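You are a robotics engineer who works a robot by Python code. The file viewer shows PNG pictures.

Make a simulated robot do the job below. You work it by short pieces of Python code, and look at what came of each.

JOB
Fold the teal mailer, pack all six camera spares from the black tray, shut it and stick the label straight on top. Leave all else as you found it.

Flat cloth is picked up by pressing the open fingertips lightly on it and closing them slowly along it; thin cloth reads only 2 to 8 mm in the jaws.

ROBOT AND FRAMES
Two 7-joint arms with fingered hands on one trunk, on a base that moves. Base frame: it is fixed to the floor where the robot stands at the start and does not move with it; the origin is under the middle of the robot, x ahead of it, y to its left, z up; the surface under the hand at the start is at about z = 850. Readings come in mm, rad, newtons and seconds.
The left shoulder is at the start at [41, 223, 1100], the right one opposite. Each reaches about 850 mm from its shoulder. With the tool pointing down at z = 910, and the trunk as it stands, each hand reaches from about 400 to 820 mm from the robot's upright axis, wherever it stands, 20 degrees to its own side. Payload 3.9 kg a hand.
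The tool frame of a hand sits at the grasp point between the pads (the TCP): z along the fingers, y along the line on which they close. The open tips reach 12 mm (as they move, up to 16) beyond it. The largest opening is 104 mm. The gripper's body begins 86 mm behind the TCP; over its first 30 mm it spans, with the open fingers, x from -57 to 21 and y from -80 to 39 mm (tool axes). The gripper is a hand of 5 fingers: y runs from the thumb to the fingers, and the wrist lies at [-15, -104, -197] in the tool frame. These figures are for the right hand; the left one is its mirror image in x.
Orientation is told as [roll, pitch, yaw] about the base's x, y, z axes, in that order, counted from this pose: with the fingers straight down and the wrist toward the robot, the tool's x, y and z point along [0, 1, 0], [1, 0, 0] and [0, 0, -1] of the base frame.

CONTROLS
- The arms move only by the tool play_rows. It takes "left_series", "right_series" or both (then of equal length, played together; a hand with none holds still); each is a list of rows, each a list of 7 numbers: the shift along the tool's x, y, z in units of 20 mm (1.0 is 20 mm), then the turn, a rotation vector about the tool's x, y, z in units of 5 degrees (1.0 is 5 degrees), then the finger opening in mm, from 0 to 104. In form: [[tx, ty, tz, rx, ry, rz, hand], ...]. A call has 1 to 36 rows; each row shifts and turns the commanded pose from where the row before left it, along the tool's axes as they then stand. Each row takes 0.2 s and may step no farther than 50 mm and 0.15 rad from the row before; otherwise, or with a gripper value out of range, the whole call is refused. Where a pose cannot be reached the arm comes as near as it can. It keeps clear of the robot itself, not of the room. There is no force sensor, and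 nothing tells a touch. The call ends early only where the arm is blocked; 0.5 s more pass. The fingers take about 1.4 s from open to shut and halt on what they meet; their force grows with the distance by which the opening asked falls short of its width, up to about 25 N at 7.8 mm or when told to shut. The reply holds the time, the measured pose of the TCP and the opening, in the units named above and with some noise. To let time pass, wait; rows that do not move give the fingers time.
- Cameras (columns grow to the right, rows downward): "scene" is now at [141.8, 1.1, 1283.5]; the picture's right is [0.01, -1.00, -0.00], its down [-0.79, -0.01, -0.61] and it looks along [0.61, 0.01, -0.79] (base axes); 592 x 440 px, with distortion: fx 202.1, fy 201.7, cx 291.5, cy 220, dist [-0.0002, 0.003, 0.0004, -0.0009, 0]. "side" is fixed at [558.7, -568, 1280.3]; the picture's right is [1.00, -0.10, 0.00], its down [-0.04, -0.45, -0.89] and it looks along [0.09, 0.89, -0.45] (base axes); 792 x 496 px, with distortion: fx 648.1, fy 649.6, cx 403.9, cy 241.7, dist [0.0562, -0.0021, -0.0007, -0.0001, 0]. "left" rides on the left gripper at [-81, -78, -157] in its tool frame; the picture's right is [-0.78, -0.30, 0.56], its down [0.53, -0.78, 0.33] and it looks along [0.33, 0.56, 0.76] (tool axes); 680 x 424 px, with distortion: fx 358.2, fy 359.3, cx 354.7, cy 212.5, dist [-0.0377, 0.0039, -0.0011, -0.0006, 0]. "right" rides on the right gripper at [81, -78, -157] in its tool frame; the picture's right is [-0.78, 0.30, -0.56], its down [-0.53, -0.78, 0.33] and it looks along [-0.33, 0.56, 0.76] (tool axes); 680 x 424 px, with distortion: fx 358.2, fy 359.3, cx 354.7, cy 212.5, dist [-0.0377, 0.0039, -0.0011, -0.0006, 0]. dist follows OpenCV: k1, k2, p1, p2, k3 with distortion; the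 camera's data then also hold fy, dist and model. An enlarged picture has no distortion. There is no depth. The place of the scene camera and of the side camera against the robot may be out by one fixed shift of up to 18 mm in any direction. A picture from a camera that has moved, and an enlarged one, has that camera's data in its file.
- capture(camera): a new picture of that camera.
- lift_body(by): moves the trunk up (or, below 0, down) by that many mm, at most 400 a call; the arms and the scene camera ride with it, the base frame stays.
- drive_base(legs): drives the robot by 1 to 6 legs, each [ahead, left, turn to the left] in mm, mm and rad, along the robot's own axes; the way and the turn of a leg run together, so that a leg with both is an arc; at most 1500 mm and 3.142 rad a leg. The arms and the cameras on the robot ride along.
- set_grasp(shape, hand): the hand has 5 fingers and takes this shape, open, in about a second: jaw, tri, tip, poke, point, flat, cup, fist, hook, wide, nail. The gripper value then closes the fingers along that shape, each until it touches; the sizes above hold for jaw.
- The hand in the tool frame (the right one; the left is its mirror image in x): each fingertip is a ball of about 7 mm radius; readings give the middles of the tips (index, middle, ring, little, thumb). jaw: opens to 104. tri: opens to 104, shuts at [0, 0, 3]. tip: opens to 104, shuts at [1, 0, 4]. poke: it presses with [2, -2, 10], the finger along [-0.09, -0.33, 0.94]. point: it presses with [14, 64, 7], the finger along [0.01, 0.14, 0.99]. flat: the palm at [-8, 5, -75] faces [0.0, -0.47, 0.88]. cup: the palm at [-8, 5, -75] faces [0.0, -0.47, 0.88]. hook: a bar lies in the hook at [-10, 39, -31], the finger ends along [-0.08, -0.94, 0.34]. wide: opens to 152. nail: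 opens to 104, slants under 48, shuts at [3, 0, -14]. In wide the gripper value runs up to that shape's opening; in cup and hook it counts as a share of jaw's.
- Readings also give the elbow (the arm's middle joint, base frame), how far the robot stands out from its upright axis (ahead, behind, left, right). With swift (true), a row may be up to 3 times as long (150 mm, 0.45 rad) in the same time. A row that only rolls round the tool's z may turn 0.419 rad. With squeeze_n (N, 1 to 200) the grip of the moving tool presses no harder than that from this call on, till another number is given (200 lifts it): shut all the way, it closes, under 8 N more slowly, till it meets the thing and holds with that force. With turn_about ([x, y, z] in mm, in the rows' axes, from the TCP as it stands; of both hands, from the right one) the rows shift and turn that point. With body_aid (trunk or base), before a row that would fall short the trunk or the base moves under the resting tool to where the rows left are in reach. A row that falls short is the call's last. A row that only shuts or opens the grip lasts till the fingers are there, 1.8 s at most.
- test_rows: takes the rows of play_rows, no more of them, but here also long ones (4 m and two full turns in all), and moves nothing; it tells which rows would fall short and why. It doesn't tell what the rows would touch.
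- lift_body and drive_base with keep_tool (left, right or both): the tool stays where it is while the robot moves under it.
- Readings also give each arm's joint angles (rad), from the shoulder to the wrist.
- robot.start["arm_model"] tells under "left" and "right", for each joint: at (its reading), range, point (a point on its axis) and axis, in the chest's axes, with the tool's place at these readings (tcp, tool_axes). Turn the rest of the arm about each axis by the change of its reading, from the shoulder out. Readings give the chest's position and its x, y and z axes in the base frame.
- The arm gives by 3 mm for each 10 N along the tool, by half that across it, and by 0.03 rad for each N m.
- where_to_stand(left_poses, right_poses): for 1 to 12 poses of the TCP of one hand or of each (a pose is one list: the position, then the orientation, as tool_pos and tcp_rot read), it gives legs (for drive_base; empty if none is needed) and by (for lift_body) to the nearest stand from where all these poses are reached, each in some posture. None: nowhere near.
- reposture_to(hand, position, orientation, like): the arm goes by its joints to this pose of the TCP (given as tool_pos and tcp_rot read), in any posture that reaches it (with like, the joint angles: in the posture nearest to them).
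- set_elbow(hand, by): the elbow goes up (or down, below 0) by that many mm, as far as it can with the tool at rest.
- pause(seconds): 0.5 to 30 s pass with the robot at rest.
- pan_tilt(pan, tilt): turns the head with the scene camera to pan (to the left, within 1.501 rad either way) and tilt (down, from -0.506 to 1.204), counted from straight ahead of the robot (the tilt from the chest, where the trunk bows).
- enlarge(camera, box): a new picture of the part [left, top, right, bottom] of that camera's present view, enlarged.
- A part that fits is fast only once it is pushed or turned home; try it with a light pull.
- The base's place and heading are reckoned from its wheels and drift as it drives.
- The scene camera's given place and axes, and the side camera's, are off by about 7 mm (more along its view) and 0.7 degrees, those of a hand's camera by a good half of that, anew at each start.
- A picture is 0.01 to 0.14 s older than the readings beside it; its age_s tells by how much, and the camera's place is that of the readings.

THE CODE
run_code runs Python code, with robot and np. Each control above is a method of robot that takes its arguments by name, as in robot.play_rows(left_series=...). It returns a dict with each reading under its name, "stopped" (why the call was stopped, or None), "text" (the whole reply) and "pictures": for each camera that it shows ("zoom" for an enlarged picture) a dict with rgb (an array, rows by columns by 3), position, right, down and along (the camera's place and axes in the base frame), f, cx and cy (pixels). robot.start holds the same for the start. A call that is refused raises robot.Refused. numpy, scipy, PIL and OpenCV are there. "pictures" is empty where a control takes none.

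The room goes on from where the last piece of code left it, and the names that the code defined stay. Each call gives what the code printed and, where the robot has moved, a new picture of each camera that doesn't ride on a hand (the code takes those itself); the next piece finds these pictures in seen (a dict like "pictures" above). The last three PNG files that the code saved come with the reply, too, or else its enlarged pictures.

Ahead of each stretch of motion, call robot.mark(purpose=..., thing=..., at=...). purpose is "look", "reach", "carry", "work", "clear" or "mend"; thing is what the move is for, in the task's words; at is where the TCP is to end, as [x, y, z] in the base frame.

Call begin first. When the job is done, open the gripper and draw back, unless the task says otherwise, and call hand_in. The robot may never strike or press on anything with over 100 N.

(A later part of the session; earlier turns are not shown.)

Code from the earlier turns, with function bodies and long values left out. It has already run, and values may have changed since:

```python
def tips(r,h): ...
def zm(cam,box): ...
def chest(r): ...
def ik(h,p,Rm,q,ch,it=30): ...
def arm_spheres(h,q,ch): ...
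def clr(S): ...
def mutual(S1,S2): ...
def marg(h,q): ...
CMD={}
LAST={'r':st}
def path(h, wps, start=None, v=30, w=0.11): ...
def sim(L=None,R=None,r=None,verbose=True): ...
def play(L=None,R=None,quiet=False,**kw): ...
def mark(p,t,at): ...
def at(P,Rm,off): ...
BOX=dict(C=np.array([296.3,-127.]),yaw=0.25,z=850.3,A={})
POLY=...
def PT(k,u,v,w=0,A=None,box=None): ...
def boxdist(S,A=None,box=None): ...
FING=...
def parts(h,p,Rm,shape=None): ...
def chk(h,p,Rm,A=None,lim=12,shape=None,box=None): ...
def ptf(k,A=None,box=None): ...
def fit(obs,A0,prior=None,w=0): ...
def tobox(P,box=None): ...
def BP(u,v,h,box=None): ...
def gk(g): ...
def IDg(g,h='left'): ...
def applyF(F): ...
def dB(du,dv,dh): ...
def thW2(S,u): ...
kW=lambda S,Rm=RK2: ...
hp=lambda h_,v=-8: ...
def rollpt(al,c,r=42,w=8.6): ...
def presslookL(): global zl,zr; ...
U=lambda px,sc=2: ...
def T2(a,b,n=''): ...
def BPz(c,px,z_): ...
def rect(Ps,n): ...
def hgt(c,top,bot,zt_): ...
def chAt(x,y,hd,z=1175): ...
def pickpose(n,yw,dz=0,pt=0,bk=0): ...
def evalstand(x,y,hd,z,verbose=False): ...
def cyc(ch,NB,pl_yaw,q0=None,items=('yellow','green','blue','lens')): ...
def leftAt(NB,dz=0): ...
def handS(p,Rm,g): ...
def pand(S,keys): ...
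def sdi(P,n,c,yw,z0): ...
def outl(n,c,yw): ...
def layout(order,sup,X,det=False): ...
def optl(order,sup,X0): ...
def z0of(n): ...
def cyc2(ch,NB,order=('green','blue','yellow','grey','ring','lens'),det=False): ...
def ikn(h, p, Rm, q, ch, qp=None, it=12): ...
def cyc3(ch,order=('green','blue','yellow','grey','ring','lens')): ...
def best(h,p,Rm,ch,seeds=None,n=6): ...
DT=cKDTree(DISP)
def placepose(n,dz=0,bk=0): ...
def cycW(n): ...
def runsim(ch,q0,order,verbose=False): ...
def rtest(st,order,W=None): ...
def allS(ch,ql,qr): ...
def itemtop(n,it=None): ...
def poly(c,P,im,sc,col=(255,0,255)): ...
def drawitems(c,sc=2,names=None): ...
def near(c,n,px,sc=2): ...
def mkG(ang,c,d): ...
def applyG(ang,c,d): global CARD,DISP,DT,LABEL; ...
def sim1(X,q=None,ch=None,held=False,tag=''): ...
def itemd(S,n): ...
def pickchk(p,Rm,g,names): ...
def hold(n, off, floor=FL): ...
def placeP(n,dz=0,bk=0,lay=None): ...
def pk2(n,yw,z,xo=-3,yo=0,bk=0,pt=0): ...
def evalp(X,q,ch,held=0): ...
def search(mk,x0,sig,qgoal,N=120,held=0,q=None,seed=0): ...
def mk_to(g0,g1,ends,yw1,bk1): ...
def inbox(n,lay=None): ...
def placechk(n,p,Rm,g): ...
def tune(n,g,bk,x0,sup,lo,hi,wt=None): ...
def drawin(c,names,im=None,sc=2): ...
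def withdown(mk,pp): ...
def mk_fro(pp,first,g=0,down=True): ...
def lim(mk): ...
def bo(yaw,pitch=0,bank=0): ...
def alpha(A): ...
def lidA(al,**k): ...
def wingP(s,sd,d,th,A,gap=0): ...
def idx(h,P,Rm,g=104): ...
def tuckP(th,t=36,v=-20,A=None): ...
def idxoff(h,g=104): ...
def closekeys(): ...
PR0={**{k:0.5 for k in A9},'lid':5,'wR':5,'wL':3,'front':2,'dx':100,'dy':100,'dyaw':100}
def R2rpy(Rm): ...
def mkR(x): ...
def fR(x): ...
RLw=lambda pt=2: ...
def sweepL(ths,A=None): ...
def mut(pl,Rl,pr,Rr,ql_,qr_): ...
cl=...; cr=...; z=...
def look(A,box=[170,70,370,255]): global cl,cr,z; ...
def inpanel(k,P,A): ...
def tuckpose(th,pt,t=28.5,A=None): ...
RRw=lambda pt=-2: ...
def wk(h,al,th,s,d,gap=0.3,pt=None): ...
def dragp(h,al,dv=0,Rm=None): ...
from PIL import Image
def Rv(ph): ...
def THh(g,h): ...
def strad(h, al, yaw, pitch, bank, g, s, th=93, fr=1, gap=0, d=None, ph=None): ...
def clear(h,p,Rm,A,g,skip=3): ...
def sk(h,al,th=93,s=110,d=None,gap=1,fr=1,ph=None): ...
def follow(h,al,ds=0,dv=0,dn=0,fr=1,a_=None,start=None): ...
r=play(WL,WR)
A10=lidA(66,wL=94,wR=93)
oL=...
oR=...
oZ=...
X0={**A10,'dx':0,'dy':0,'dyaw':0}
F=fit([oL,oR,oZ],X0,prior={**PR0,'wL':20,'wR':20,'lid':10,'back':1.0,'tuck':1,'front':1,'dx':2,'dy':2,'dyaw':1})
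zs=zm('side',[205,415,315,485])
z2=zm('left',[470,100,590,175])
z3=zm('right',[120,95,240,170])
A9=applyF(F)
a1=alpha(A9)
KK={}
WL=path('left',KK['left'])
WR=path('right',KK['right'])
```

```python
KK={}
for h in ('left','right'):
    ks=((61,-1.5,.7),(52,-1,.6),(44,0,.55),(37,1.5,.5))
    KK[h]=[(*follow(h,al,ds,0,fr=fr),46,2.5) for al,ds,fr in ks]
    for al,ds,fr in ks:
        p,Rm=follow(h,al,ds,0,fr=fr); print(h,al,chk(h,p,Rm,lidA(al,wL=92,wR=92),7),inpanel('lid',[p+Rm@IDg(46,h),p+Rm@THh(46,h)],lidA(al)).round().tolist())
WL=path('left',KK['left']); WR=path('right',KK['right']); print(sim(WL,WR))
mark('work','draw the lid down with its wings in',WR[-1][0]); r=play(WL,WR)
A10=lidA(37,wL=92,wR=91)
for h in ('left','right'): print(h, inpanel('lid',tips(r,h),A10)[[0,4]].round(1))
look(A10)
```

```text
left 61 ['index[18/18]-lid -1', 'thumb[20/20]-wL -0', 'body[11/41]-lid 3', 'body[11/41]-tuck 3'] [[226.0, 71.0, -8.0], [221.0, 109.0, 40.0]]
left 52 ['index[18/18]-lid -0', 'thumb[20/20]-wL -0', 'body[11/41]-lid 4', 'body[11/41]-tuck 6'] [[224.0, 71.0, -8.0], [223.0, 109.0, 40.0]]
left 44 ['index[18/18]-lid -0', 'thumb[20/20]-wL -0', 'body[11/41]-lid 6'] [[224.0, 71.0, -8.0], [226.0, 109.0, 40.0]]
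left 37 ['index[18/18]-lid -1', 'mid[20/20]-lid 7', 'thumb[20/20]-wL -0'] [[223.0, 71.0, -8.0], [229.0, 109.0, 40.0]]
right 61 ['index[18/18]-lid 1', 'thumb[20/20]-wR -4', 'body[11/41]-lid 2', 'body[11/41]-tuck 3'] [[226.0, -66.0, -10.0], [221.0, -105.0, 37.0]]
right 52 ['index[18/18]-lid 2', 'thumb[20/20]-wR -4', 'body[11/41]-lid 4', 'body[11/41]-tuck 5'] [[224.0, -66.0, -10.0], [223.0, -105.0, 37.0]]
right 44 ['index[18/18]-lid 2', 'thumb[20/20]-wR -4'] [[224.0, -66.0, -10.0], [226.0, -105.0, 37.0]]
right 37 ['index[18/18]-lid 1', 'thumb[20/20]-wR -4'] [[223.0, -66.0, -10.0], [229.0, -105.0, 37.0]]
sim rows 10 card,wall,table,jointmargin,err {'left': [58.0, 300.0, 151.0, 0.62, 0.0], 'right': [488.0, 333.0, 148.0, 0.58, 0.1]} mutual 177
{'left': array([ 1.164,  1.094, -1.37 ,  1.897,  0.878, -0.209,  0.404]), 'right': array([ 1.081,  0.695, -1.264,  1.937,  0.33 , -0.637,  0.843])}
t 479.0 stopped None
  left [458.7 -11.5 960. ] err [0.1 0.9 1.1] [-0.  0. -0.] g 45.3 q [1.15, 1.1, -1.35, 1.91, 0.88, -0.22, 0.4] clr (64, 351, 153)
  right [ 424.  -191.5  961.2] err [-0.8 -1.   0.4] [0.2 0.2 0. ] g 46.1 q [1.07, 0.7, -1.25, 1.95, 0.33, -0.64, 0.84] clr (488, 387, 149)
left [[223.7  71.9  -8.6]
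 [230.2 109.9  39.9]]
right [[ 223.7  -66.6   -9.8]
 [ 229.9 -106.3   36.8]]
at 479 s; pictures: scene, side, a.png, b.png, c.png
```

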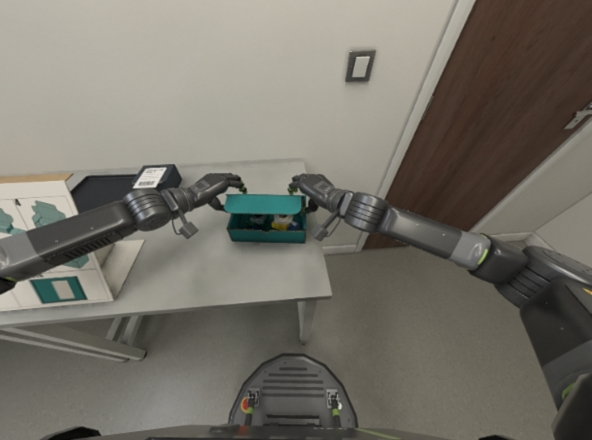

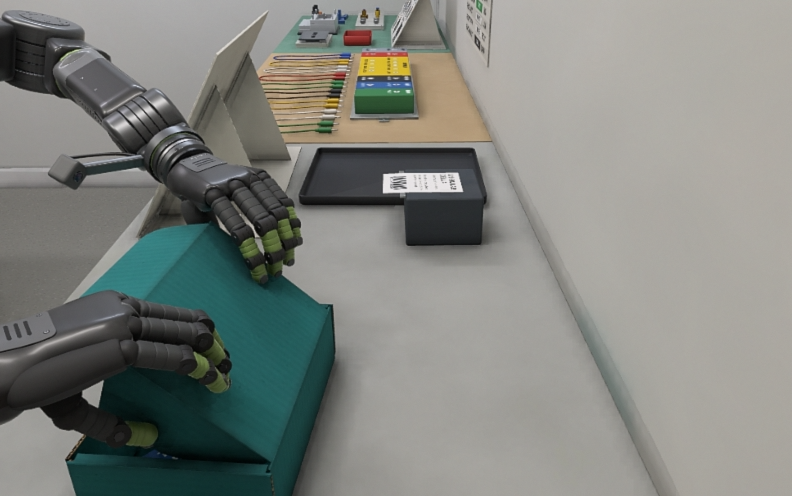

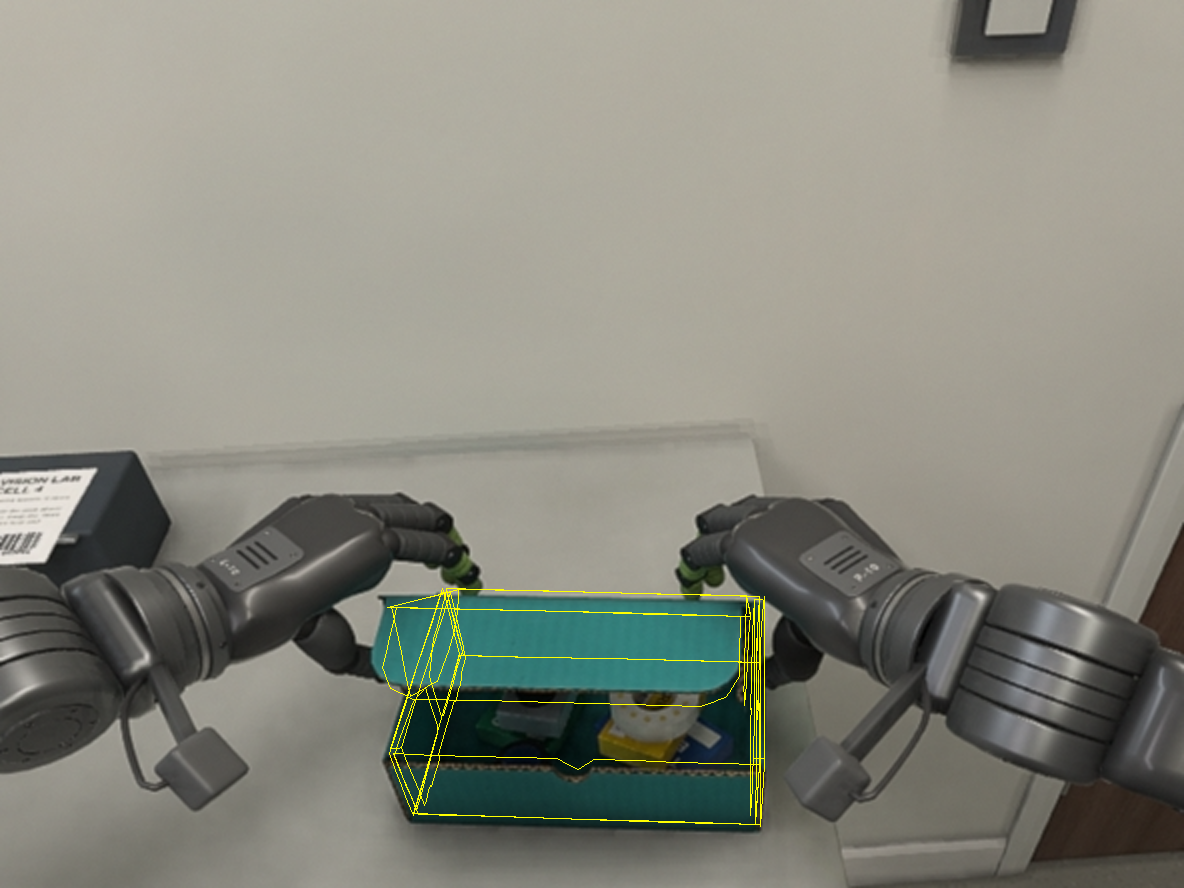

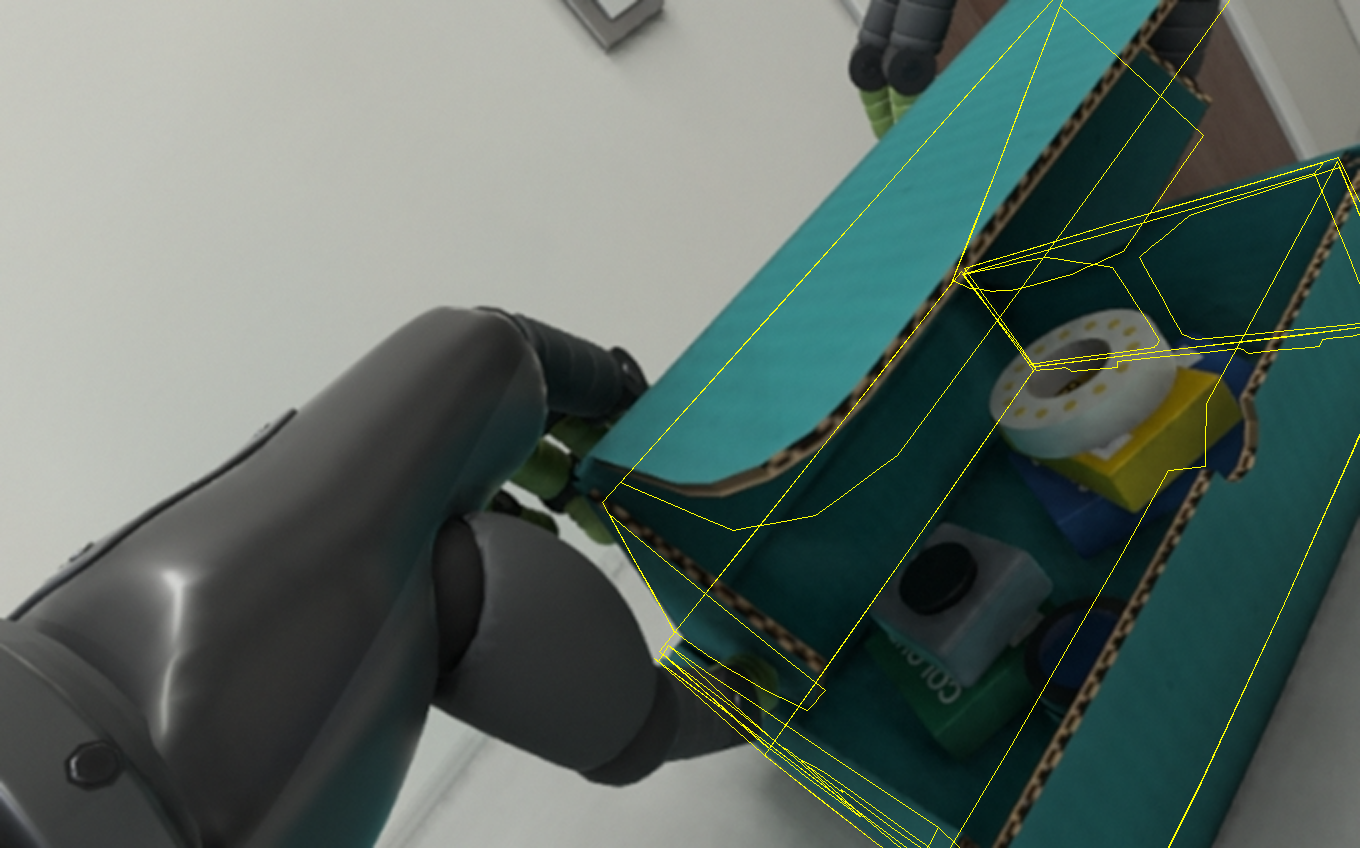

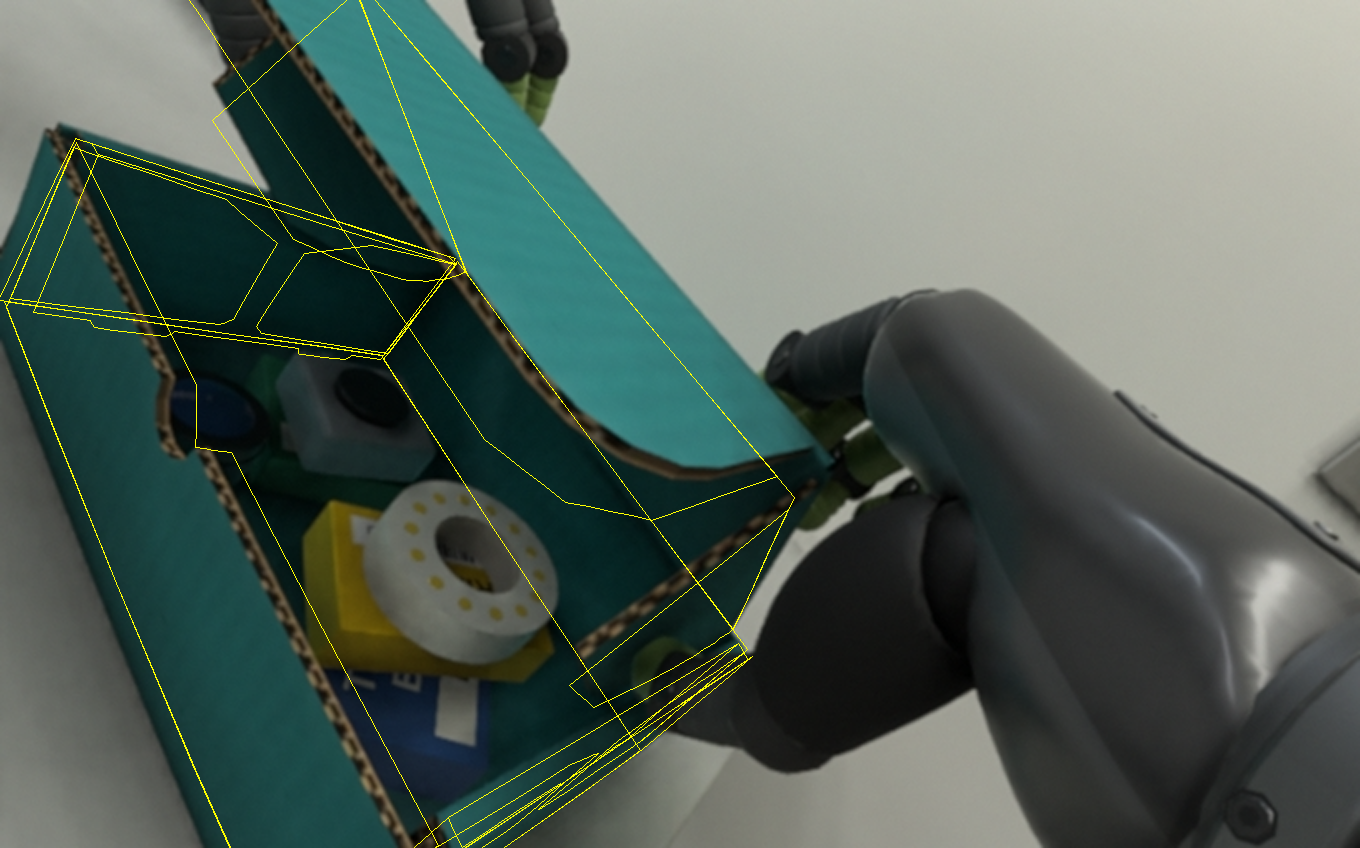

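```python
print(POLY['front'])
oL=(cl,2,[('lid',282.5,101.3,580,468),('wL',256,156.5,822,668),('wR',256,-156.5,1209,100),('front',-138.5,10,1207,468),('front',-138.5,-10,1245,396)])
oR=(cr,2,[('lid',282.5,-101.3,829,466),('wR',256,-156.5,581,655),('wL',256,156.5,217,82),('front',-138.5,111,52,131),('front',-138.5,10,166,372),('front',-138.5,-10,203,451)])
oZ=(z,2,[('base',-73.5,113.3,410,820),('base',-73.5,-113.3,760,828),('front',-138.5,111,386,761),('front',-138.5,-111,763,773),('lid',282.5,101.3,381,598),('lid',282.5,-101.3,751,602),('tuck',341,70,420,686),('tuck',341,-70,698,692)])
X0={**A10,'dx':0,'dy':0,'dyaw':0}
for o in ([oL,oR],[oZ],[oL,oR,oZ]): F=fit(o,X0,prior={**PR0,'wL':2,'wR':2,'lid':10,'back':0.5,'tuck':5,'front':2})
for h in ('left','right'): print(h, inpanel('lid',tips(LAST['r'],h),F)[[0,4]].round(1))
```

```text
[(-73.5, -110.3), (-138.5, -110.3), (-138.5, -11), (-128, 0), (-138.5, 11), (-138.5, 110.3), (-73.5, 110.3)]
{'back': 89.3, 'lid': 49.0, 'front': 88.8, 'oR': 90.0, 'sR': 84.0, 'iR': 96.0, 'eBR': 90.0, 'eFR': 90.0, 'eFL': 90.0, 'eBL': 90.0, 'oL': 90.1, 'sL': 84.0, 'iL': 96.0, 'wR': 92.9, 'wL': 91.8, 'tuck': 49.0, 'dx': -8.3, 'dy': 0.4, 'dyaw': -0.4} rms 1.26 max 3.4
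{'back': 89.3, 'lid': 50.0, 'front': 86.7, 'oR': 90.0, 'sR': 84.0, 'iR': 96.0, 'eBR': 90.0, 'eFR': 90.0, 'eFL': 90.0, 'eBL': 90.0, 'oL': 90.1, 'sL': 84.0, 'iL': 96.0, 'wR': 91.0, 'wL': 92.0, 'tuck': 50.3, 'dx': -4.4, 'dy': 1.5, 'dyaw': 0.6} rms 1.44 max 4.7
{'back': 89.8, 'lid': 48.6, 'front': 88.1, 'oR': 90.0, 'sR': 84.0, 'iR': 96.0, 'eBR': 90.0, 'eFR': 90.0, 'eFL': 90.0, 'eBL': 90.0, 'oL': 90.1, 'sL': 84.0, 'iL': 96.0, 'wR': 92.1, 'wL': 92.3, 'tuck': 51.2, 'dx': -7.0, 'dy': 1.0, 'dyaw': 0.1} rms 1.5 max 4.5
left [[218.3  72.3  -6.9]
 [220.9 110.3  42. ]]
right [[ 218.6  -66.3   -8. ]
 [ 221.1 -105.9   39.1]]
at 479 s; pictures: none, as the robot has not moved
```

```python
F.update(dx=-7.6,dy=0.8,dyaw=-0.1,back=89.6,lid=48.8,wL=90,wR=90,tuck=50); A9=applyF(F); a1=alpha(A9); print(a1,BOX['C'],BOX['yaw'])
from scipy.optimize import brentq
def tk(al,th,t,v,g,yaw=8,bank=0,gap=0,fgap=0):
    A=lidA(al,tuck=th); Pt=PT('tuck',282.5+t,v,-9.35-gap,A)
    def f(pt):
        Rm=Rv(pt)@bo(yaw,0,bank); p=at(Pt,Rm,THh(g,'right'))
        return max(inpanel('lid',p+Rm@FING[gk(g)][k][-1,:3],A)[0][2] for k in('index','mid','ring'))+8.35+fgap
    pt=brentq(f,-65,25); Rm=Rv(pt)@bo(yaw,0,bank); p=at(Pt,Rm,THh(g,'right')); return p,Rm,A,pt
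for g in (46,):
  for al,th,t in ((38,50,32),(35,70,32),(32,90,32),(30,106,32),(19,106,32)):
    p,Rm,A,pt=tk(al,th,t,15,g); print(g,al,th,round(pt),p.round(),inpanel('lid',p+Rm@IDg(g,'right'),A).round(),chk('right',p,Rm,A,7,gk(g)))
r=LAST['r']; ch=chest(r)
pR,RR_,_,_=tk(38,50,32,15,46); pR2,RR2,_,_=tk(25,106,32,15,46)
XR=path('right',[(CMD['right'][0]+[0,0,40],None,46),(pR,RR_,46)]); qR=sim(None,XR)['right']; XR2=path('right',[(pR2,RR2,46)],start=XR[-1]); qR2=sim(None,XR+XR2)['right']; print(qR.round(2),qR2.round(2))
SR=[arm_spheres('right',q,ch) for q in (qR,qR2)]
for v in (15,35):
  for yaw in (-60,-75,-90):
    for pt in (-15,0):
      for bk in (10,20):
        Rm=Rv(bk)@bo(yaw,pt,0); g=46
        p=at(BP(83.5,v,50),Rm,IDg(g,'left'))
        X=path('left',[(BP(50,100,130),None,46),(p,Rm,46)]); q=np.array(r['left_joint angles']); mm=9; mc=999
        for x in X: q,e=ik('left',x[0],x[1],q,ch); mm=min(mm,marg('left',q).min()); mc=min(mc,clr(arm_spheres('left',q,ch))[0])
        S=arm_spheres('left',q,ch); print(v,yaw,pt,bk,'marg',round(mm,2),'e',round(e,1),'card',mc,'wall',clr(S)[1],'disp',round((DT.query(S[:,:3])[0]-S[:,3]).min()),'mut',[mutual(S,s) for s in SR],q.round(1).tolist(),chk('left',p,Rm,lidA(35),2,'j46'))
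```

```text
41.60000000000001 [ 437.367 -103.63 ] -11.4
46 38 50 10 [ 400.  -76. 1004.] [[257.  29.  -8.]] ['index[18/18]-lid 0', 'mid[20/20]-lid 1', 'ring[18/18]-lid 6', 'thumb[20/20]-tuck 0']
46 35 70 -2 [397. -76. 992.] [[255.  29.  -8.]] ['index[18/18]-lid 0', 'mid[20/20]-lid 1', 'ring[18/18]-lid 6', 'thumb[20/20]-tuck 0']
46 32 90 -12 [398. -76. 979.] [[249.  29.  -8.]] ['index[18/18]-lid 0', 'mid[20/20]-lid 2', 'ring[18/18]-lid 7', 'thumb[20/20]-tuck 0']
46 30 106 -16 [403. -77. 970.] [[241.  29.  -8.]] ['index[18/18]-lid 0', 'mid[20/20]-lid 2', 'ring[18/18]-lid 7', 'thumb[20/20]-tuck 0']
46 19 106 -27 [395. -75. 947.] [[241.  29.  -8.]] ['index[18/18]-lid 0', 'mid[20/20]-lid 2', 'ring[18/18]-lid 7', 'thumb[20/20]-front 6', 'thumb[20/20]-tuck 0']
sim rows 11 card,wall,table,jointmargin,err {'left': [64.0, 351.0, 153.0, 0.61, 0.0], 'right': [285.0, 381.0, 181.0, 0.32, 0.0]} mutual 62
sim rows 16 card,wall,table,jointmargin,err {'left': [64.0, 351.0, 153.0, 0.61, 0.0], 'right': [276.0, 381.0, 170.0, 0.32, 0.0]} mutual 8
[ 1.46  0.03 -1.23  1.44  0.93 -1.69  1.16] [ 1.38  0.1  -1.54  1.79  0.34 -1.63  1.48]
15 -60 -15 10 marg 0.71 e 0.0 card 43 wall 242 disp 174 mut [45, 47] [1.4, 0.5, -1.5, 1.0, 2.1, -0.9, -0.8] ['index[18/18]-back 1', 'thumb[11/20]-lid -12', 'thumb[9/20]-wL -3']
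15 -60 -15 20 marg 0.65 e 0.0 card 42 wall 231 disp 172 mut [42, 65] [1.4, 0.4, -1.5, 0.8, 2.2, -1.1, -0.8] ['index[18/18]-back 1', 'thumb[13/20]-lid -11', 'thumb[11/20]-wL 1']
15 -60 0 10 marg 0.65 e 0.0 card 52 wall 234 disp 225 mut [7, 46] [1.6, 0.4, -1.7, 0.8, 2.1, -1.1, -0.7] ['index[18/18]-back 1', 'thumb[15/20]-lid -8']
15 -60 0 20 marg 0.32 e 0.0 card 50 wall 208 disp 223 mut [26, 17] [1.5, 0.1, -1.7, 0.4, 2.2, -1.4, -0.9] ['index[18/18]-back 1', 'thumb[18/20]-lid -8']
15 -75 -15 10 marg 0.04 e 0.0 card 52 wall 223 disp 155 mut [57, 67] [1.7, 0.2, -2.5, 0.6, 0.3, 1.1, 1.6] ['index[18/18]-back 1', 'thumb[14/20]-back -9', 'thumb[13/20]-lid -11', 'thumb[12/20]-wL -3']
15 -75 -15 20 marg 0.1 e 7.5 card 34 wall 210 disp 154 mut [51, 2] [1.4, 0.1, -1.5, 0.1, 2.4, -1.5, -1.3] ['index[18/18]-back 1', 'thumb[14/20]-back -11', 'thumb[14/20]-lid -10', 'thumb[12/20]-wL -1']
15 -75 0 10 marg 0.35 e 0.0 card 43 wall 210 disp 213 mut [41, 22] [1.5, 0.2, -1.5, 0.4, 2.1, -1.4, -1.2] ['index[18/18]-back 1', 'thumb[20/20]-back -9', 'thumb[18/20]-lid -8']
15 -75 0 20 marg 0.09 e 18.8 card 42 wall 208 disp 212 mut [14, -7] [1.5, 0.0, -2.0, 0.1, 2.6, -1.5, -1.2] ['index[18/18]-back 1', 'thumb[20/20]-back -9', 'thumb[18/20]-lid -6']
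15 -90 -15 10 marg 0.03 e 19.9 card 52 wall 209 disp 154 mut [46, 2] [1.5, 0.1, -1.9, 0.1, -0.3, 1.5, 1.5] ['index[18/18]-back 1']
15 -90 -15 20 marg 0.05 e 37.6 card 52 wall 210 disp 152 mut [45, 0] [1.5, 0.1, -2.0, 0.1, -0.3, 1.6, 1.6] ['index[18/18]-back 1', 'thumb[20/20]-back 1']
15 -90 0 10 marg 0.02 e 18.9 card 52 wall 209 disp 212 mut [11, -18] [1.5, 0.0, -2.1, 0.1, -0.4, 1.6, 1.6] ['index[18/18]-back 1']
15 -90 0 20 marg 0.06 e 40.8 card 52 wall 214 disp 210 mut [33, 37] [1.6, 0.2, -2.1, 0.4, -0.4, 1.5, 1.8] ['index[18/18]-back 1']
35 -60 -15 10 marg 0.71 e 0.0 card 38 wall 240 disp 159 mut [64, 66] [1.4, 0.6, -1.5, 1.0, 2.1, -0.9, -0.9] ['index[18/18]-back 1', 'thumb[12/20]-lid -5', 'thumb[14/20]-eBL -2', 'thumb[13/20]-oL -1', 'thumb[14/20]-sL -7', 'thumb[14/20]-iL -7', 'thumb[14/20]-wL -11']
35 -60 -15 20 marg 0.65 e 0.0 card 38 wall 229 disp 157 mut [61, 81] [1.4, 0.5, -1.5, 0.8, 2.2, -1.1, -0.8] ['index[18/18]-back 1', 'thumb[13/20]-lid -8', 'thumb[15/20]-eBL 1', 'thumb[14/20]-oL 1', 'thumb[14/20]-sL -4', 'thumb[14/20]-iL -4', 'thumb[14/20]-wL -11']
35 -60 0 10 marg 0.68 e 0.0 card 48 wall 231 disp 209 mut [27, 58] [1.5, 0.4, -1.7, 0.8, 2.1, -1.1, -0.8] ['index[18/18]-back 1', 'thumb[15/20]-lid -8', 'thumb[15/20]-wL -5']
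35 -60 0 20 marg 0.3 e 0.0 card 47 wall 207 disp 207 mut [40, 24] [1.5, 0.2, -1.6, 0.3, 2.2, -1.4, -0.9] ['index[18/18]-back 1', 'thumb[18/20]-lid -8', 'thumb[17/20]-wL -3']
35 -75 -15 10 marg 0.05 e 0.0 card 52 wall 220 disp 139 mut [66, 71] [1.6, 0.3, -2.5, 0.5, 0.2, 1.2, 1.6] ['index[18/18]-back 1', 'thumb[14/20]-back -9', 'thumb[14/20]-lid -4', 'thumb[14/20]-eBL -9', 'thumb[13/20]-oL -8', 'thumb[13/20]-sL -9', 'thumb[14/20]-iL -9', 'thumb[14/20]-wL -4']
35 -75 -15 20 marg 0.09 e 8.9 card 30 wall 209 disp 139 mut [56, 13] [1.4, 0.2, -1.6, 0.1, 2.5, -1.5, -1.3] ['index[18/18]-back 1', 'thumb[14/20]-back -11', 'thumb[14/20]-lid -4', 'thumb[14/20]-eBL -9', 'thumb[13/20]-oL -7', 'thumb[14/20]-sL -8', 'thumb[15/20]-iL -8', 'thumb[14/20]-wL -4']
35 -75 0 10 marg 0.33 e 0.0 card 40 wall 208 disp 197 mut [51, 29] [1.5, 0.2, -1.5, 0.4, 2.1, -1.4, -1.2] ['index[18/18]-back 1', 'thumb[20/20]-back -9', 'thumb[18/20]-lid -8', 'thumb[17/20]-eBL 2', 'thumb[17/20]-sL -1', 'thumb[17/20]-iL -1', 'thumb[17/20]-wL -6']
35 -75 0 20 marg 0.09 e 19.3 card 39 wall 207 disp 197 mut [23, 1] [1.5, 0.1, -2.1, 0.1, 2.7, -1.5, -1.2] ['index[18/18]-back 1', 'thumb[20/20]-back -9', 'thumb[18/20]-lid -6', 'thumb[18/20]-sL 1', 'thumb[18/20]-iL 1', 'thumb[18/20]-wL -4']
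35 -90 -15 10 marg 0.03 e 21.4 card 52 wall 209 disp 139 mut [55, 19] [1.5, 0.2, -2.0, 0.2, -0.3, 1.5, 1.5] ['index[18/18]-back 1']
35 -90 -15 20 marg 0.07 e 38.9 card 52 wall 217 disp 139 mut [82, 57] [1.5, 0.3, -1.9, 0.4, -0.3, 1.5, 1.7] ['index[18/18]-back 1', 'thumb[20/20]-back 1']
35 -90 0 10 marg 0.04 e 19.4 card 52 wall 207 disp 198 mut [22, 0] [1.5, 0.1, -2.1, 0.1, -0.4, 1.5, 1.6] ['index[18/18]-back 1']
35 -90 0 20 marg 0.05 e 41.5 card 52 wall 213 disp 196 mut [43, 45] [1.6, 0.2, -2.1, 0.4, -0.4, 1.5, 1.7] ['index[18/18]-back 1']
at 479 s; pictures: none, as the robot has not moved
```

```python
def tk(h,al,th,t,v,g,yaw=8,bank=0,gap=0,fgap=0):
    sg=1 if h=='right' else -1
    A=lidA(al,tuck=th); Pt=PT('tuck',282.5+t,v,-9.35-gap,A)
    def f(pt):
        Rm=Rv(pt)@bo(sg*yaw,0,sg*bank); p=at(Pt,Rm,THh(g,h))
        return max(inpanel('lid',p+Rm@(FING[gk(g)][k][-1,:3]*[sg,1,1]),A)[0][2] for k in('index','mid','ring'))+8.35+fgap
    pt=brentq(f,-65,35); Rm=Rv(pt)@bo(sg*yaw,0,sg*bank); p=at(Pt,Rm,THh(g,h)); return p,Rm,A,pt
def runq(h,X,q=None):
    q=np.array(r[h+'_joint angles'] if q is None else q); mm=9; mc=999; me=0
    for x in X: q,e=ik(h,x[0],x[1],q,ch); mm=min(mm,marg(h,q).min()); mc=min(mc,clr(arm_spheres(h,q,ch))[0]); me=max(me,e)
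    return q,round(float(mm),2),mc,round(me,1)
def stop(h,v,yaw,pt,bk,g,hh=50):
    sg=1 if h=='right' else -1; Rm=Rv(bk)@bo(sg*yaw,pt,0); off=IDg(g,h) if g>20 else THh(g,h)
    def f(u):
        p=at(BP(u,v,hh),Rm,off); o=[]
        for k,S in parts(h,p,Rm,gk(g)).items():
            for pn,(d,i) in boxdist(S,lidA(42)).items():
                if pn in('back','lid'): o.append((d,k,i,pn))
        return min(o)
    u=130
    while u>80 and f(u)[0]>1.0: u-=max(0.5,f(u)[0]-1)
    return at(BP(u,v,hh),Rm,off),Rm,u,f(u)
SL={}
for v in (-15,0,15):
  for yaw in (8,20):
    a=tk('left',38,50,32,v,46,yaw); b=tk('left',30,106,32,v,46,yaw); c=tk('left',19,106,32,v,46,yaw)
    X=path('left',[(CMD['left'][0]+[0,0,40],None,46),(a[0],a[1],46)]); q1,m1,c1,e1=runq('left',X)
    X2=path('left',[(b[0],b[1],46),(c[0],c[1],46)],start=X[-1]); q2,m2,c2,e2=runq('left',X2,q1)
    SL[v,yaw]=[arm_spheres('left',q,ch) for q in (q1,q2)]; print('L',v,yaw,m1,m2,c1,c2,e1,e2,q1.round(1),q2.round(1))
for v in (-10,-30):
  for yaw in (40,55):
    for pt,bk in ((-20,10),(0,0),(-20,25)):
        p,Rm,u,ff=stop('right',v,yaw,pt,bk,0); X=path('right',[(BP(40,-100,140),None,46),(p,Rm,0)]); q,m,c,e=runq('right',X); S=arm_spheres('right',q,ch)
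        print('R',v,yaw,pt,bk,'u',round(u),ff[1:],'marg',m,e,'wall',clr(S)[1],'mut',{k:min(mutual(S,s) for s in SL[k]) for k in SL},q.round(1).tolist())
```

```text
L -15 8 0.48 0.35 73 74 0.0 0.0 [ 1.5  0.5 -1.3  1.8  1.1 -1.5  1.1] [ 1.3  0.6 -1.6  2.2  0.2 -1.5  1.5]
L -15 20 0.52 0.32 72 73 0.0 0.0 [ 1.6  0.5 -1.4  1.8  1.2 -1.4  0.9] [ 1.3  0.6 -1.6  2.2  0.1 -1.3  1.3]
L 0 8 0.49 0.33 73 74 0.0 0.0 [ 1.5  0.5 -1.3  1.8  1.2 -1.5  1. ] [ 1.3  0.6 -1.6  2.2  0.2 -1.4  1.5]
L 0 20 0.52 0.3 72 76 0.0 0.0 [ 1.6  0.6 -1.4  1.8  1.2 -1.4  0.9] [ 1.3  0.7 -1.6  2.2  0.1 -1.3  1.3]
L 15 8 0.5 0.31 73 77 0.0 0.0 [ 1.5  0.6 -1.4  1.8  1.2 -1.5  1. ] [ 1.3  0.7 -1.6  2.2  0.2 -1.4  1.4]
L 15 20 0.52 0.29 72 82 0.0 0.0 [ 1.6  0.6 -1.4  1.8  1.2 -1.3  0.8] [ 1.3  0.8 -1.6  2.2  0.1 -1.2  1.3]
R -10 40 -20 10 u 99 ('thumb', 16, 'lid') marg 0.61 0.0 wall 243 mut {(-15, 8): -19, (-15, 20): -18, (0, 8): -13, (0, 20): -17, (15, 8): -2, (15, 20): -9} [1.4, 0.2, -1.5, 1.1, 1.2, -0.6, 0.4]
R -10 40 0 0 u 95 ('thumb', 17, 'lid') marg 0.46 0.1 wall 237 mut {(-15, 8): -28, (-15, 20): -31, (0, 8): -33, (0, 20): -30, (15, 8): -33, (15, 20): -29} [1.5, 0.1, -1.6, 0.9, 1.3, -0.9, 0.2]
R -10 40 -20 25 u 92 ('thumb', 17, 'lid') marg 0.49 0.1 wall 231 mut {(-15, 8): -14, (-15, 20): -12, (0, 8): -9, (0, 20): -7, (15, 8): 1, (15, 20): -1} [1.4, 0.1, -1.5, 0.8, 1.6, -0.8, 0.1]
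R -10 55 -20 10 u 95 ('thumb', 16, 'lid') marg 0.6 0.0 wall 238 mut {(-15, 8): 5, (-15, 20): -1, (0, 8): 19, (0, 20): 12, (15, 8): 33, (15, 20): 26} [1.4, 0.2, -1.6, 0.9, 1.9, -0.6, -0.4]
R -10 55 0 0 u 92 ('thumb', 17, 'lid') marg 0.45 0.1 wall 235 mut {(-15, 8): -33, (-15, 20): -28, (0, 8): -27, (0, 20): -30, (15, 8): -13, (15, 20): -20} [1.5, 0.0, -1.6, 0.8, 1.7, -0.8, -0.2]
R -10 55 -20 25 u 89 ('thumb', 17, 'lid') marg 0.43 0.0 wall 225 mut {(-15, 8): 11, (-15, 20): 10, (0, 8): 23, (0, 20): 20, (15, 8): 37, (15, 20): 32} [1.4, 0.0, -1.5, 0.6, 2.0, -0.9, -0.5]
R -30 40 -20 10 u 99 ('thumb', 16, 'lid') marg 0.63 0.1 wall 245 mut {(-15, 8): -10, (-15, 20): -15, (0, 8): 2, (0, 20): -5, (15, 8): 15, (15, 20): 8} [1.4, 0.3, -1.6, 1.1, 1.3, -0.6, 0.3]
R -30 40 0 0 u 95 ('thumb', 17, 'lid') marg 0.52 0.0 wall 239 mut {(-15, 8): -30, (-15, 20): -32, (0, 8): -33, (0, 20): -28, (15, 8): -23, (15, 20): -26} [1.5, 0.1, -1.6, 1.0, 1.3, -0.9, 0.2]
R -30 40 -20 25 u 92 ('thumb', 17, 'lid') marg 0.55 0.1 wall 234 mut {(-15, 8): -6, (-15, 20): -6, (0, 8): 5, (0, 20): 2, (15, 8): 17, (15, 20): 13} [1.4, 0.2, -1.5, 0.9, 1.7, -0.8, 0.1]
R -30 55 -20 10 u 95 ('thumb', 16, 'lid') marg 0.63 0.1 wall 240 mut {(-15, 8): 24, (-15, 20): 17, (0, 8): 38, (0, 20): 30, (15, 8): 52, (15, 20): 45} [1.4, 0.2, -1.6, 1.0, 1.9, -0.6, -0.4]
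R -30 55 0 0 u 92 ('thumb', 17, 'lid') marg 0.51 0.0 wall 238 mut {(-15, 8): -23, (-15, 20): -28, (0, 8): -9, (0, 20): -16, (15, 8): 6, (15, 20): -2} [1.5, 0.1, -1.6, 0.9, 1.7, -0.8, -0.2]
R -30 55 -20 25 u 89 ('thumb', 17, 'lid') marg 0.5 0.0 wall 228 mut {(-15, 8): 28, (-15, 20): 24, (0, 8): 41, (0, 20): 37, (15, 8): 55, (15, 20): 50} [1.4, 0.1, -1.5, 0.6, 2.0, -0.9, -0.5]
at 479 s; pictures: none, as the robot has not moved
```

```python
SL={}
for v in (-35,-20):
  for yaw in (0,10):
    a=tk('left',38,50,32,v,46,yaw); b=tk('left',30,106,32,v,46,yaw); c=tk('left',19,106,32,v,46,yaw)
    X=path('left',[(CMD['left'][0]+[0,0,40],None,46),(a[0],a[1],46)]); q1,m1,c1,e1=runq('left',X)
    X2=path('left',[(b[0],b[1],46),(c[0],c[1],46)],start=X[-1]); q2,m2,c2,e2=runq('left',X2,q1)
    SL[v,yaw]=[np.vstack([arm_spheres('left',q,ch)]+[s[::2] for s in parts('left',k[0],k[1],'j46').values()]) for q,k in ((q1,a),(q2,c))]; print('L',v,yaw,m1,m2,c1,c2,e1,e2,q1.round(1),q2.round(1))
for v in (-25,-40):
  for yaw in (55,68):
    for pt,bk in ((-30,20),(-40,10),(-40,25)):
      for g in (0,):
        p,Rm,u,ff=stop('right',v,yaw,pt,bk,g); X=path('right',[(BP(40,-100,140),None,46),(p,Rm,0)]); q,m,c,e=runq('right',X); S=arm_spheres('right',q,ch)
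        Sx=parts('right',p,Rm,gk(g))[ff[1]][ff[2]]
        print('R',v,yaw,pt,bk,'u',round(u),ff[1:],tobox(Sx[:3])[0].round(),'marg',m,e,'wall',clr(S)[1],'mut',[min(mutual(S,s) for s in SL[k]) for k in SL],q.round(1).tolist(),chk('right',p,Rm,lidA(42),3,gk(g)))
```

```text
L -35 0 0.35 0.38 73 83 0.0 0.0 [ 1.5  0.4 -1.3  1.7  1.1 -1.7  1.2] [ 1.3  0.5 -1.6  2.1  0.2 -1.6  1.6]
L -35 10 0.49 0.37 72 78 0.0 0.0 [ 1.5  0.4 -1.3  1.7  1.1 -1.5  1.1] [ 1.3  0.5 -1.6  2.1  0.2 -1.5  1.5]
L -20 0 0.36 0.37 73 77 0.0 0.0 [ 1.5  0.4 -1.3  1.7  1.1 -1.6  1.2] [ 1.3  0.5 -1.6  2.1  0.2 -1.6  1.6]
L -20 10 0.5 0.35 72 75 0.0 0.0 [ 1.5  0.5 -1.3  1.8  1.2 -1.5  1. ] [ 1.3  0.6 -1.6  2.2  0.2 -1.4  1.5]
R -25 55 -30 20 u 96 ('thumb', 15, 'lid') [ 84. -51.  72.] marg 0.62 0.0 wall 236 mut [22, 16, 36, 30] [1.4, 0.3, -1.5, 0.9, 2.0, -0.6, -0.5] ['thumb[15/23]-back 1', 'thumb[15/23]-lid 1']
R -25 55 -40 10 u 130 ('body', 26, 'lid') [ -18. -115.  160.] marg 0.15 0.0 wall 225 mut [42, 31, 57, 45] [1.7, 0.1, -2.4, 0.9, 1.2, 0.5, 1.0] ['body[26/41]-lid -10', 'body[26/41]-tuck -2', 'body[26/41]-wR -10']
R -25 55 -40 25 u 101 ('thumb', 13, 'lid') [ 84. -61.  74.] marg 0.62 0.0 wall 236 mut [40, 31, 53, 45] [1.3, 0.3, -1.4, 0.9, 2.1, -0.5, -0.5] ['thumb[13/23]-back 1', 'thumb[13/23]-lid 1']
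R -25 68 -30 20 u 91 ('thumb', 15, 'lid') [ 85. -55.  70.] marg 0.54 0.0 wall 232 mut [57, 48, 71, 63] [1.3, 0.1, -1.3, 0.6, 2.2, -0.9, -0.9] ['thumb[15/23]-back 1', 'thumb[15/23]-lid 1']
R -25 68 -40 10 u 103 ('thumb', 10, 'lid') [ 86. -76.  72.] marg 0.04 0.0 wall 239 mut [76, 64, 85, 79] [1.6, 0.1, -2.5, 0.8, 1.0, 0.8, 1.1] ['thumb[10/23]-back 1', 'thumb[10/23]-lid 1']
R -25 68 -40 25 u 95 ('thumb', 12, 'lid') [ 85. -71.  73.] marg 0.56 0.0 wall 231 mut [75, 63, 90, 78] [1.2, 0.2, -1.2, 0.6, 2.3, -0.9, -1.0] ['thumb[12/23]-back 1', 'thumb[12/23]-lid 1']
R -40 55 -30 20 u 96 ('thumb', 15, 'lid') [ 84. -66.  72.] marg 0.62 0.0 wall 238 mut [36, 30, 51, 44] [1.4, 0.3, -1.5, 0.9, 2.0, -0.6, -0.5] ['thumb[15/23]-back 1', 'thumb[15/23]-lid 1']
R -40 55 -40 10 u 113 ('thumb', 10, 'lid') [ 85. -85.  73.] marg 0.22 0.0 wall 244 mut [54, 44, 68, 59] [1.7, 0.2, -2.3, 1.1, 1.2, 0.4, 0.9] ['thumb[10/23]-back 1', 'thumb[10/23]-lid 1']
R -40 55 -40 25 u 101 ('thumb', 13, 'lid') [ 84. -76.  74.] marg 0.62 0.0 wall 238 mut [53, 45, 67, 60] [1.3, 0.3, -1.4, 1.0, 2.1, -0.5, -0.6] ['thumb[13/23]-back 1', 'thumb[13/23]-lid 1']
R -40 68 -30 20 u 91 ('thumb', 15, 'lid') [ 85. -70.  70.] marg 0.58 0.0 wall 234 mut [71, 63, 86, 78] [1.3, 0.2, -1.3, 0.7, 2.2, -0.9, -0.9] ['thumb[15/23]-back 1', 'thumb[15/23]-lid 1']
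R -40 68 -40 10 u 103 ('thumb', 10, 'lid') [ 86. -91.  72.] marg 0.12 0.0 wall 241 mut [85, 79, 90, 87] [1.6, 0.2, -2.4, 0.8, 0.9, 0.7, 1.2] ['thumb[10/23]-back 1', 'thumb[10/23]-lid 1', 'thumb[8/23]-wR 3']
R -40 68 -40 25 u 95 ('thumb', 12, 'lid') [ 85. -86.  73.] marg 0.09 0.0 wall 233 mut [90, 78, 101, 93] [1.6, 0.1, -2.5, 0.7, 0.7, 0.8, 1.6] ['thumb[12/23]-back 1', 'thumb[12/23]-lid 1']
at 479 s; pictures: none, as the robot has not moved
```

```python
SL={}
for v,yaw in ((-45,0),(-45,8),(-35,5)):
    a=tk('left',38,50,32,v,46,yaw); b=tk('left',30,106,32,v,46,yaw); c=tk('left',19,106,32,v,46,yaw)
    X=path('left',[(CMD['left'][0]+[0,0,40],None,46),(a[0],a[1],46)]); q1,m1,c1,e1=runq('left',X)
    X2=path('left',[(b[0],b[1],46),(c[0],c[1],46)],start=X[-1]); q2,m2,c2,e2=runq('left',X2,q1)
    SL[v,yaw]=[np.vstack([arm_spheres('left',q,ch)]+[s[::2] for s in parts('left',k[0],k[1],'j46').values()]) for q,k in ((q1,a),(q2,c))]; print('L',v,yaw,m1,m2,c1,c2,e1,e2,q1.round(1),q2.round(1))
for v in (-45,-55):
  for yaw in (50,62):
    for pt,bk in ((-5,20),(-15,15),(-15,28)):
      for g in (104,):
        p,Rm,u,ff=stop('right',v,yaw,pt,bk,g,54); X=path('right',[(BP(40,-130,140),None,46),(p,Rm,0)]); q,m,c,e=runq('right',X); S=arm_spheres('right',q,ch)
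        Sx=parts('right',p,Rm,gk(g))[ff[1]][ff[2]]
        print('R',v,yaw,pt,bk,'u',round(u),ff[1:],tobox(Sx[:3])[0].round(),'marg',m,e,'wall',clr(S)[1],'mut',[min(mutual(S,s) for s in SL[k]) for k in SL],q.round(1).tolist(),chk('right',p,Rm,lidA(42),8,gk(g)))
```

```text
L -45 0 0.34 0.37 73 88 0.0 0.0 [ 1.5  0.4 -1.3  1.7  1.1 -1.7  1.2] [ 1.3  0.5 -1.6  2.1  0.2 -1.6  1.6]
L -45 8 0.45 0.39 73 83 0.0 0.0 [ 1.5  0.4 -1.3  1.7  1.1 -1.6  1.1] [ 1.4  0.5 -1.6  2.1  0.2 -1.5  1.5]
L -35 5 0.42 0.38 73 81 0.1 0.0 [ 1.5  0.4 -1.3  1.7  1.1 -1.6  1.1] [ 1.3  0.5 -1.6  2.1  0.2 -1.5  1.5]
R -45 50 -5 20 u 83 ('index', 20, 'back') [ 83. -45.  54.] marg 0.61 0.1 wall 275 mut [25, 21, 33] [1.5, 0.3, -1.6, 1.0, 1.9, -1.0, -0.2] ['index[20/20]-back 1', 'index[18/20]-lid 3']
R -45 50 -15 15 u 83 ('index', 18, 'lid') [ 83. -48.  66.] marg 0.61 0.0 wall 292 mut [47, 43, 54] [1.5, 0.5, -1.7, 1.3, 1.7, -0.7, -0.0] ['index[18/20]-back 1', 'index[18/20]-lid 1']
R -45 50 -15 28 u 83 ('index', 20, 'back') [ 83. -45.  54.] marg 0.61 0.1 wall 278 mut [43, 38, 50] [1.5, 0.4, -1.6, 1.0, 2.0, -0.9, -0.2] ['index[20/20]-back 1', 'index[18/20]-lid 3']
R -45 62 -5 20 u 83 ('index', 20, 'back') [ 83. -45.  54.] marg 0.61 0.0 wall 261 mut [58, 53, 64] [1.5, 0.2, -1.6, 0.8, 2.1, -1.1, -0.6] ['index[20/20]-back 1', 'index[18/20]-lid 3']
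R -45 62 -15 15 u 83 ('index', 20, 'back') [ 83. -45.  54.] marg 0.61 0.0 wall 276 mut [71, 68, 74] [1.4, 0.4, -1.6, 1.1, 2.1, -0.8, -0.6] ['index[20/20]-back 1', 'index[18/20]-lid 1']
R -45 62 -15 28 u 83 ('index', 20, 'back') [ 83. -45.  54.] marg 0.61 0.1 wall 263 mut [78, 73, 85] [1.4, 0.3, -1.5, 0.8, 2.2, -1.1, -0.6] ['index[20/20]-back 1', 'index[19/20]-lid 3']
R -55 50 -5 20 u 83 ('index', 20, 'back') [ 83. -55.  54.] marg 0.61 0.1 wall 276 mut [35, 31, 42] [1.5, 0.3, -1.6, 1.0, 1.9, -1.0, -0.2] ['index[20/20]-back 1', 'index[18/20]-lid 3']
R -55 50 -15 15 u 83 ('index', 18, 'lid') [ 83. -58.  66.] marg 0.61 0.0 wall 293 mut [57, 52, 64] [1.5, 0.5, -1.7, 1.3, 1.8, -0.7, -0.1] ['index[18/20]-back 1', 'index[18/20]-lid 1']
R -55 50 -15 28 u 83 ('index', 20, 'back') [ 83. -55.  54.] marg 0.61 0.0 wall 280 mut [53, 48, 60] [1.5, 0.4, -1.6, 1.1, 2.0, -0.9, -0.2] ['index[20/20]-back 1', 'index[18/20]-lid 3']
R -55 62 -5 20 u 83 ('index', 20, 'back') [ 83. -55.  54.] marg 0.61 0.0 wall 262 mut [68, 62, 74] [1.5, 0.3, -1.6, 0.8, 2.1, -1.1, -0.6] ['index[20/20]-back 1', 'index[18/20]-lid 3']
R -55 62 -15 15 u 83 ('index', 20, 'back') [ 83. -55.  54.] marg 0.61 0.1 wall 278 mut [77, 73, 80] [1.4, 0.4, -1.6, 1.1, 2.1, -0.8, -0.6] ['index[20/20]-back 1', 'index[18/20]-lid 1']
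R -55 62 -15 28 u 83 ('index', 20, 'back') [ 83. -55.  54.] marg 0.61 0.1 wall 265 mut [88, 83, 92] [1.4, 0.3, -1.5, 0.8, 2.2, -1.1, -0.6] ['index[20/20]-back 1', 'index[19/20]-lid 3']
at 479 s; pictures: none, as the robot has not moved
```

```python
def lowtip(h,p,Rm,g,A):
    sg=1 if h=='right' else -1
    return max(inpanel('lid',p+Rm@(FING[gk(g)][k][-1,:3]*[sg,1,1]),A)[0][2] for k in('index','mid','ring'))
def onlid(h,s,v,Rm,g,al,gap=0): return at(PT('lid',138.5+s,v,-8.35-gap,lidA(al)),Rm,IDg(g,h)),Rm,g
nL=ptf('lid',A9)[0][:,2]
I0={h:inpanel('lid',CMD[h][0]+CMD[h][1]@IDg(46,h),A9)[0] for h in CMD}; print(I0)
pT,RT,_,ptT=tk('left',40.5,50,31,-42,46,5,gap=3); print(ptT,inpanel('lid',pT+RT@IDg(46,'left'),lidA(40.5)))
KL=[(*onlid('left',I0['left'][0]-138.5+2,I0['left'][1]+1,CMD['left'][1],58,a1,-1),2),
    (*onlid('left',98,70,Rv(-20)@bo(-40,0,-18),70,a1),3),
    (*onlid('left',113,60,Rv(4)@bo(-33,0,-12),68,a1),3.5),
    (*onlid('left',119,15,Rv(17)@bo(-17,0,-4),56,a1),3.5),
    (pT,RT,46,4)]
pS,RS,uS,_=stop('right',-45,60,-15,17,104,54); pS=pS+dB(1.0,0,0)
KR=[(*onlid('right',I0['right'][0]-138.5-1,I0['right'][1]-1,CMD['right'][1],58,a1,3),2),
    (at(BP(48,-72,122),Rv(-12)@bo(45,-8,10),IDg(82,'right')),Rv(-12)@bo(45,-8,10),82,4),
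    (at(BP(90,-54,88),Rv(12)@bo(58,-14,0),IDg(104,'right')),Rv(12)@bo(58,-14,0),104,4.5),
    (pS,RS,104,3.5)]
WL=path('left',KL); WR=path('right',KR)
for i,w in enumerate(WL):
    if 1<i<len(WL)-2: w[0]=w[0]-nL*(lowtip('left',w[0],w[1],w[2],A9)+8.35+0.3)
    print('L',i,round(w[2]),inpanel('lid',[w[0]+w[1]@IDg(w[2],'left'),w[0]+w[1]@THh(w[2],'left')],A9).round().tolist(),[c for c in chk('left',w[0],w[1],A9,5,gk(w[2])) if not(c.startswith(('index[18','index[19','index[20','mid[2')) and '-lid' in c)])
for i,w in enumerate(WR): print('R',i,round(w[2]),chk('right',w[0],w[1],A9,7,gk(w[2])))
print(sim(WL,WR))
```

```text
{'left': array([217.594,  71.602,  -6.093]), 'right': array([217.569, -64.999,  -8.211])}
15.906705769322794 [[257.125 -53.259  -8.35 ]]
L 0 51 [[218.0, 72.0, -7.0], [221.0, 112.0, 45.0]] ['thumb[20/20]-wL 2', 'body[11/41]-lid 2', 'body[11/41]-tuck 5']
L 1 56 [[219.0, 72.0, -7.0], [222.0, 116.0, 49.0]] ['body[11/41]-lid 2']
L 2 61 [[221.0, 73.0, -9.0], [226.0, 119.0, 51.0]] []
L 3 65 [[226.0, 72.0, -9.0], [238.0, 124.0, 51.0]] []
L 4 69 [[232.0, 71.0, -9.0], [252.0, 128.0, 49.0]] []
L 5 70 [[237.0, 70.0, -9.0], [265.0, 129.0, 45.0]] []
L 6 70 [[241.0, 68.0, -9.0], [276.0, 127.0, 42.0]] []
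L 7 69 [[245.0, 66.0, -9.0], [286.0, 123.0, 38.0]] []
L 8 69 [[248.0, 63.0, -9.0], [295.0, 117.0, 35.0]] []
L 9 68 [[251.0, 60.0, -9.0], [303.0, 111.0, 32.0]] []
L 10 66 [[254.0, 55.0, -9.0], [309.0, 100.0, 29.0]] ['thumb[20/20]-tuck -5']
L 11 63 [[255.0, 44.0, -9.0], [313.0, 84.0, 25.0]] ['thumb[20/20]-tuck -2']
L 12 60 [[256.0, 32.0, -9.0], [316.0, 65.0, 21.0]] ['thumb[20/20]-tuck 3']
L 13 57 [[257.0, 18.0, -9.0], [317.0, 46.0, 19.0]] []
L 14 54 [[258.0, 4.0, -9.0], [317.0, 27.0, 18.0]] []
L 15 51 [[258.0, -13.0, -9.0], [316.0, 6.0, 17.0]] []
L 16 49 [[258.0, -30.0, -9.0], [314.0, -15.0, 17.0]] ['thumb[20/20]-tuck 4']
L 17 47 [[258.0, -44.0, -6.0], [313.0, -32.0, 19.0]] ['ring[18/18]-lid 3', 'thumb[20/20]-tuck 2']
L 18 46 [[257.0, -53.0, -6.0], [312.0, -42.0, 19.0]] ['ring[18/18]-lid 3', 'thumb[20/20]-tuck 1']
R 0 51 ['index[18/18]-lid 1', 'thumb[20/20]-wR -3', 'body[11/41]-lid 2', 'body[11/41]-tuck 3', 'body[11/41]-wR 6']
R 1 58 ['index[18/18]-lid 3', 'thumb[20/20]-wR 1', 'body[11/41]-lid 2', 'body[11/41]-tuck 4', 'body[11/41]-wR 6']
R 2 64 ['index[18/18]-lid 6', 'body[11/41]-lid 6']
R 3 70 []
R 4 76 []
R 5 82 []
R 6 88 []
R 7 95 []
R 8 100 []
R 9 104 []
R 10 104 []
R 11 104 ['index[20/20]-back 7', 'index[20/20]-lid 7']
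R 12 104 ['index[20/20]-back 3', 'index[19/20]-lid 3']
R 13 104 ['index[20/20]-back 2', 'index[18/20]-lid 2']
sim rows 19 card,wall,table,jointmargin,err {'left': [63.0, 340.0, 150.0, 0.61, 0.0], 'right': [490.0, 275.0, 97.0, 0.57, 0.1]} mutual 73
{'left': array([ 1.99 ,  0.353, -1.908,  1.609,  1.594, -1.179,  1.148]), 'right': array([ 1.365,  0.405, -1.425,  1.067,  1.9  , -0.89 , -0.458])}
at 479 s; pictures: none, as the robot has not moved
```

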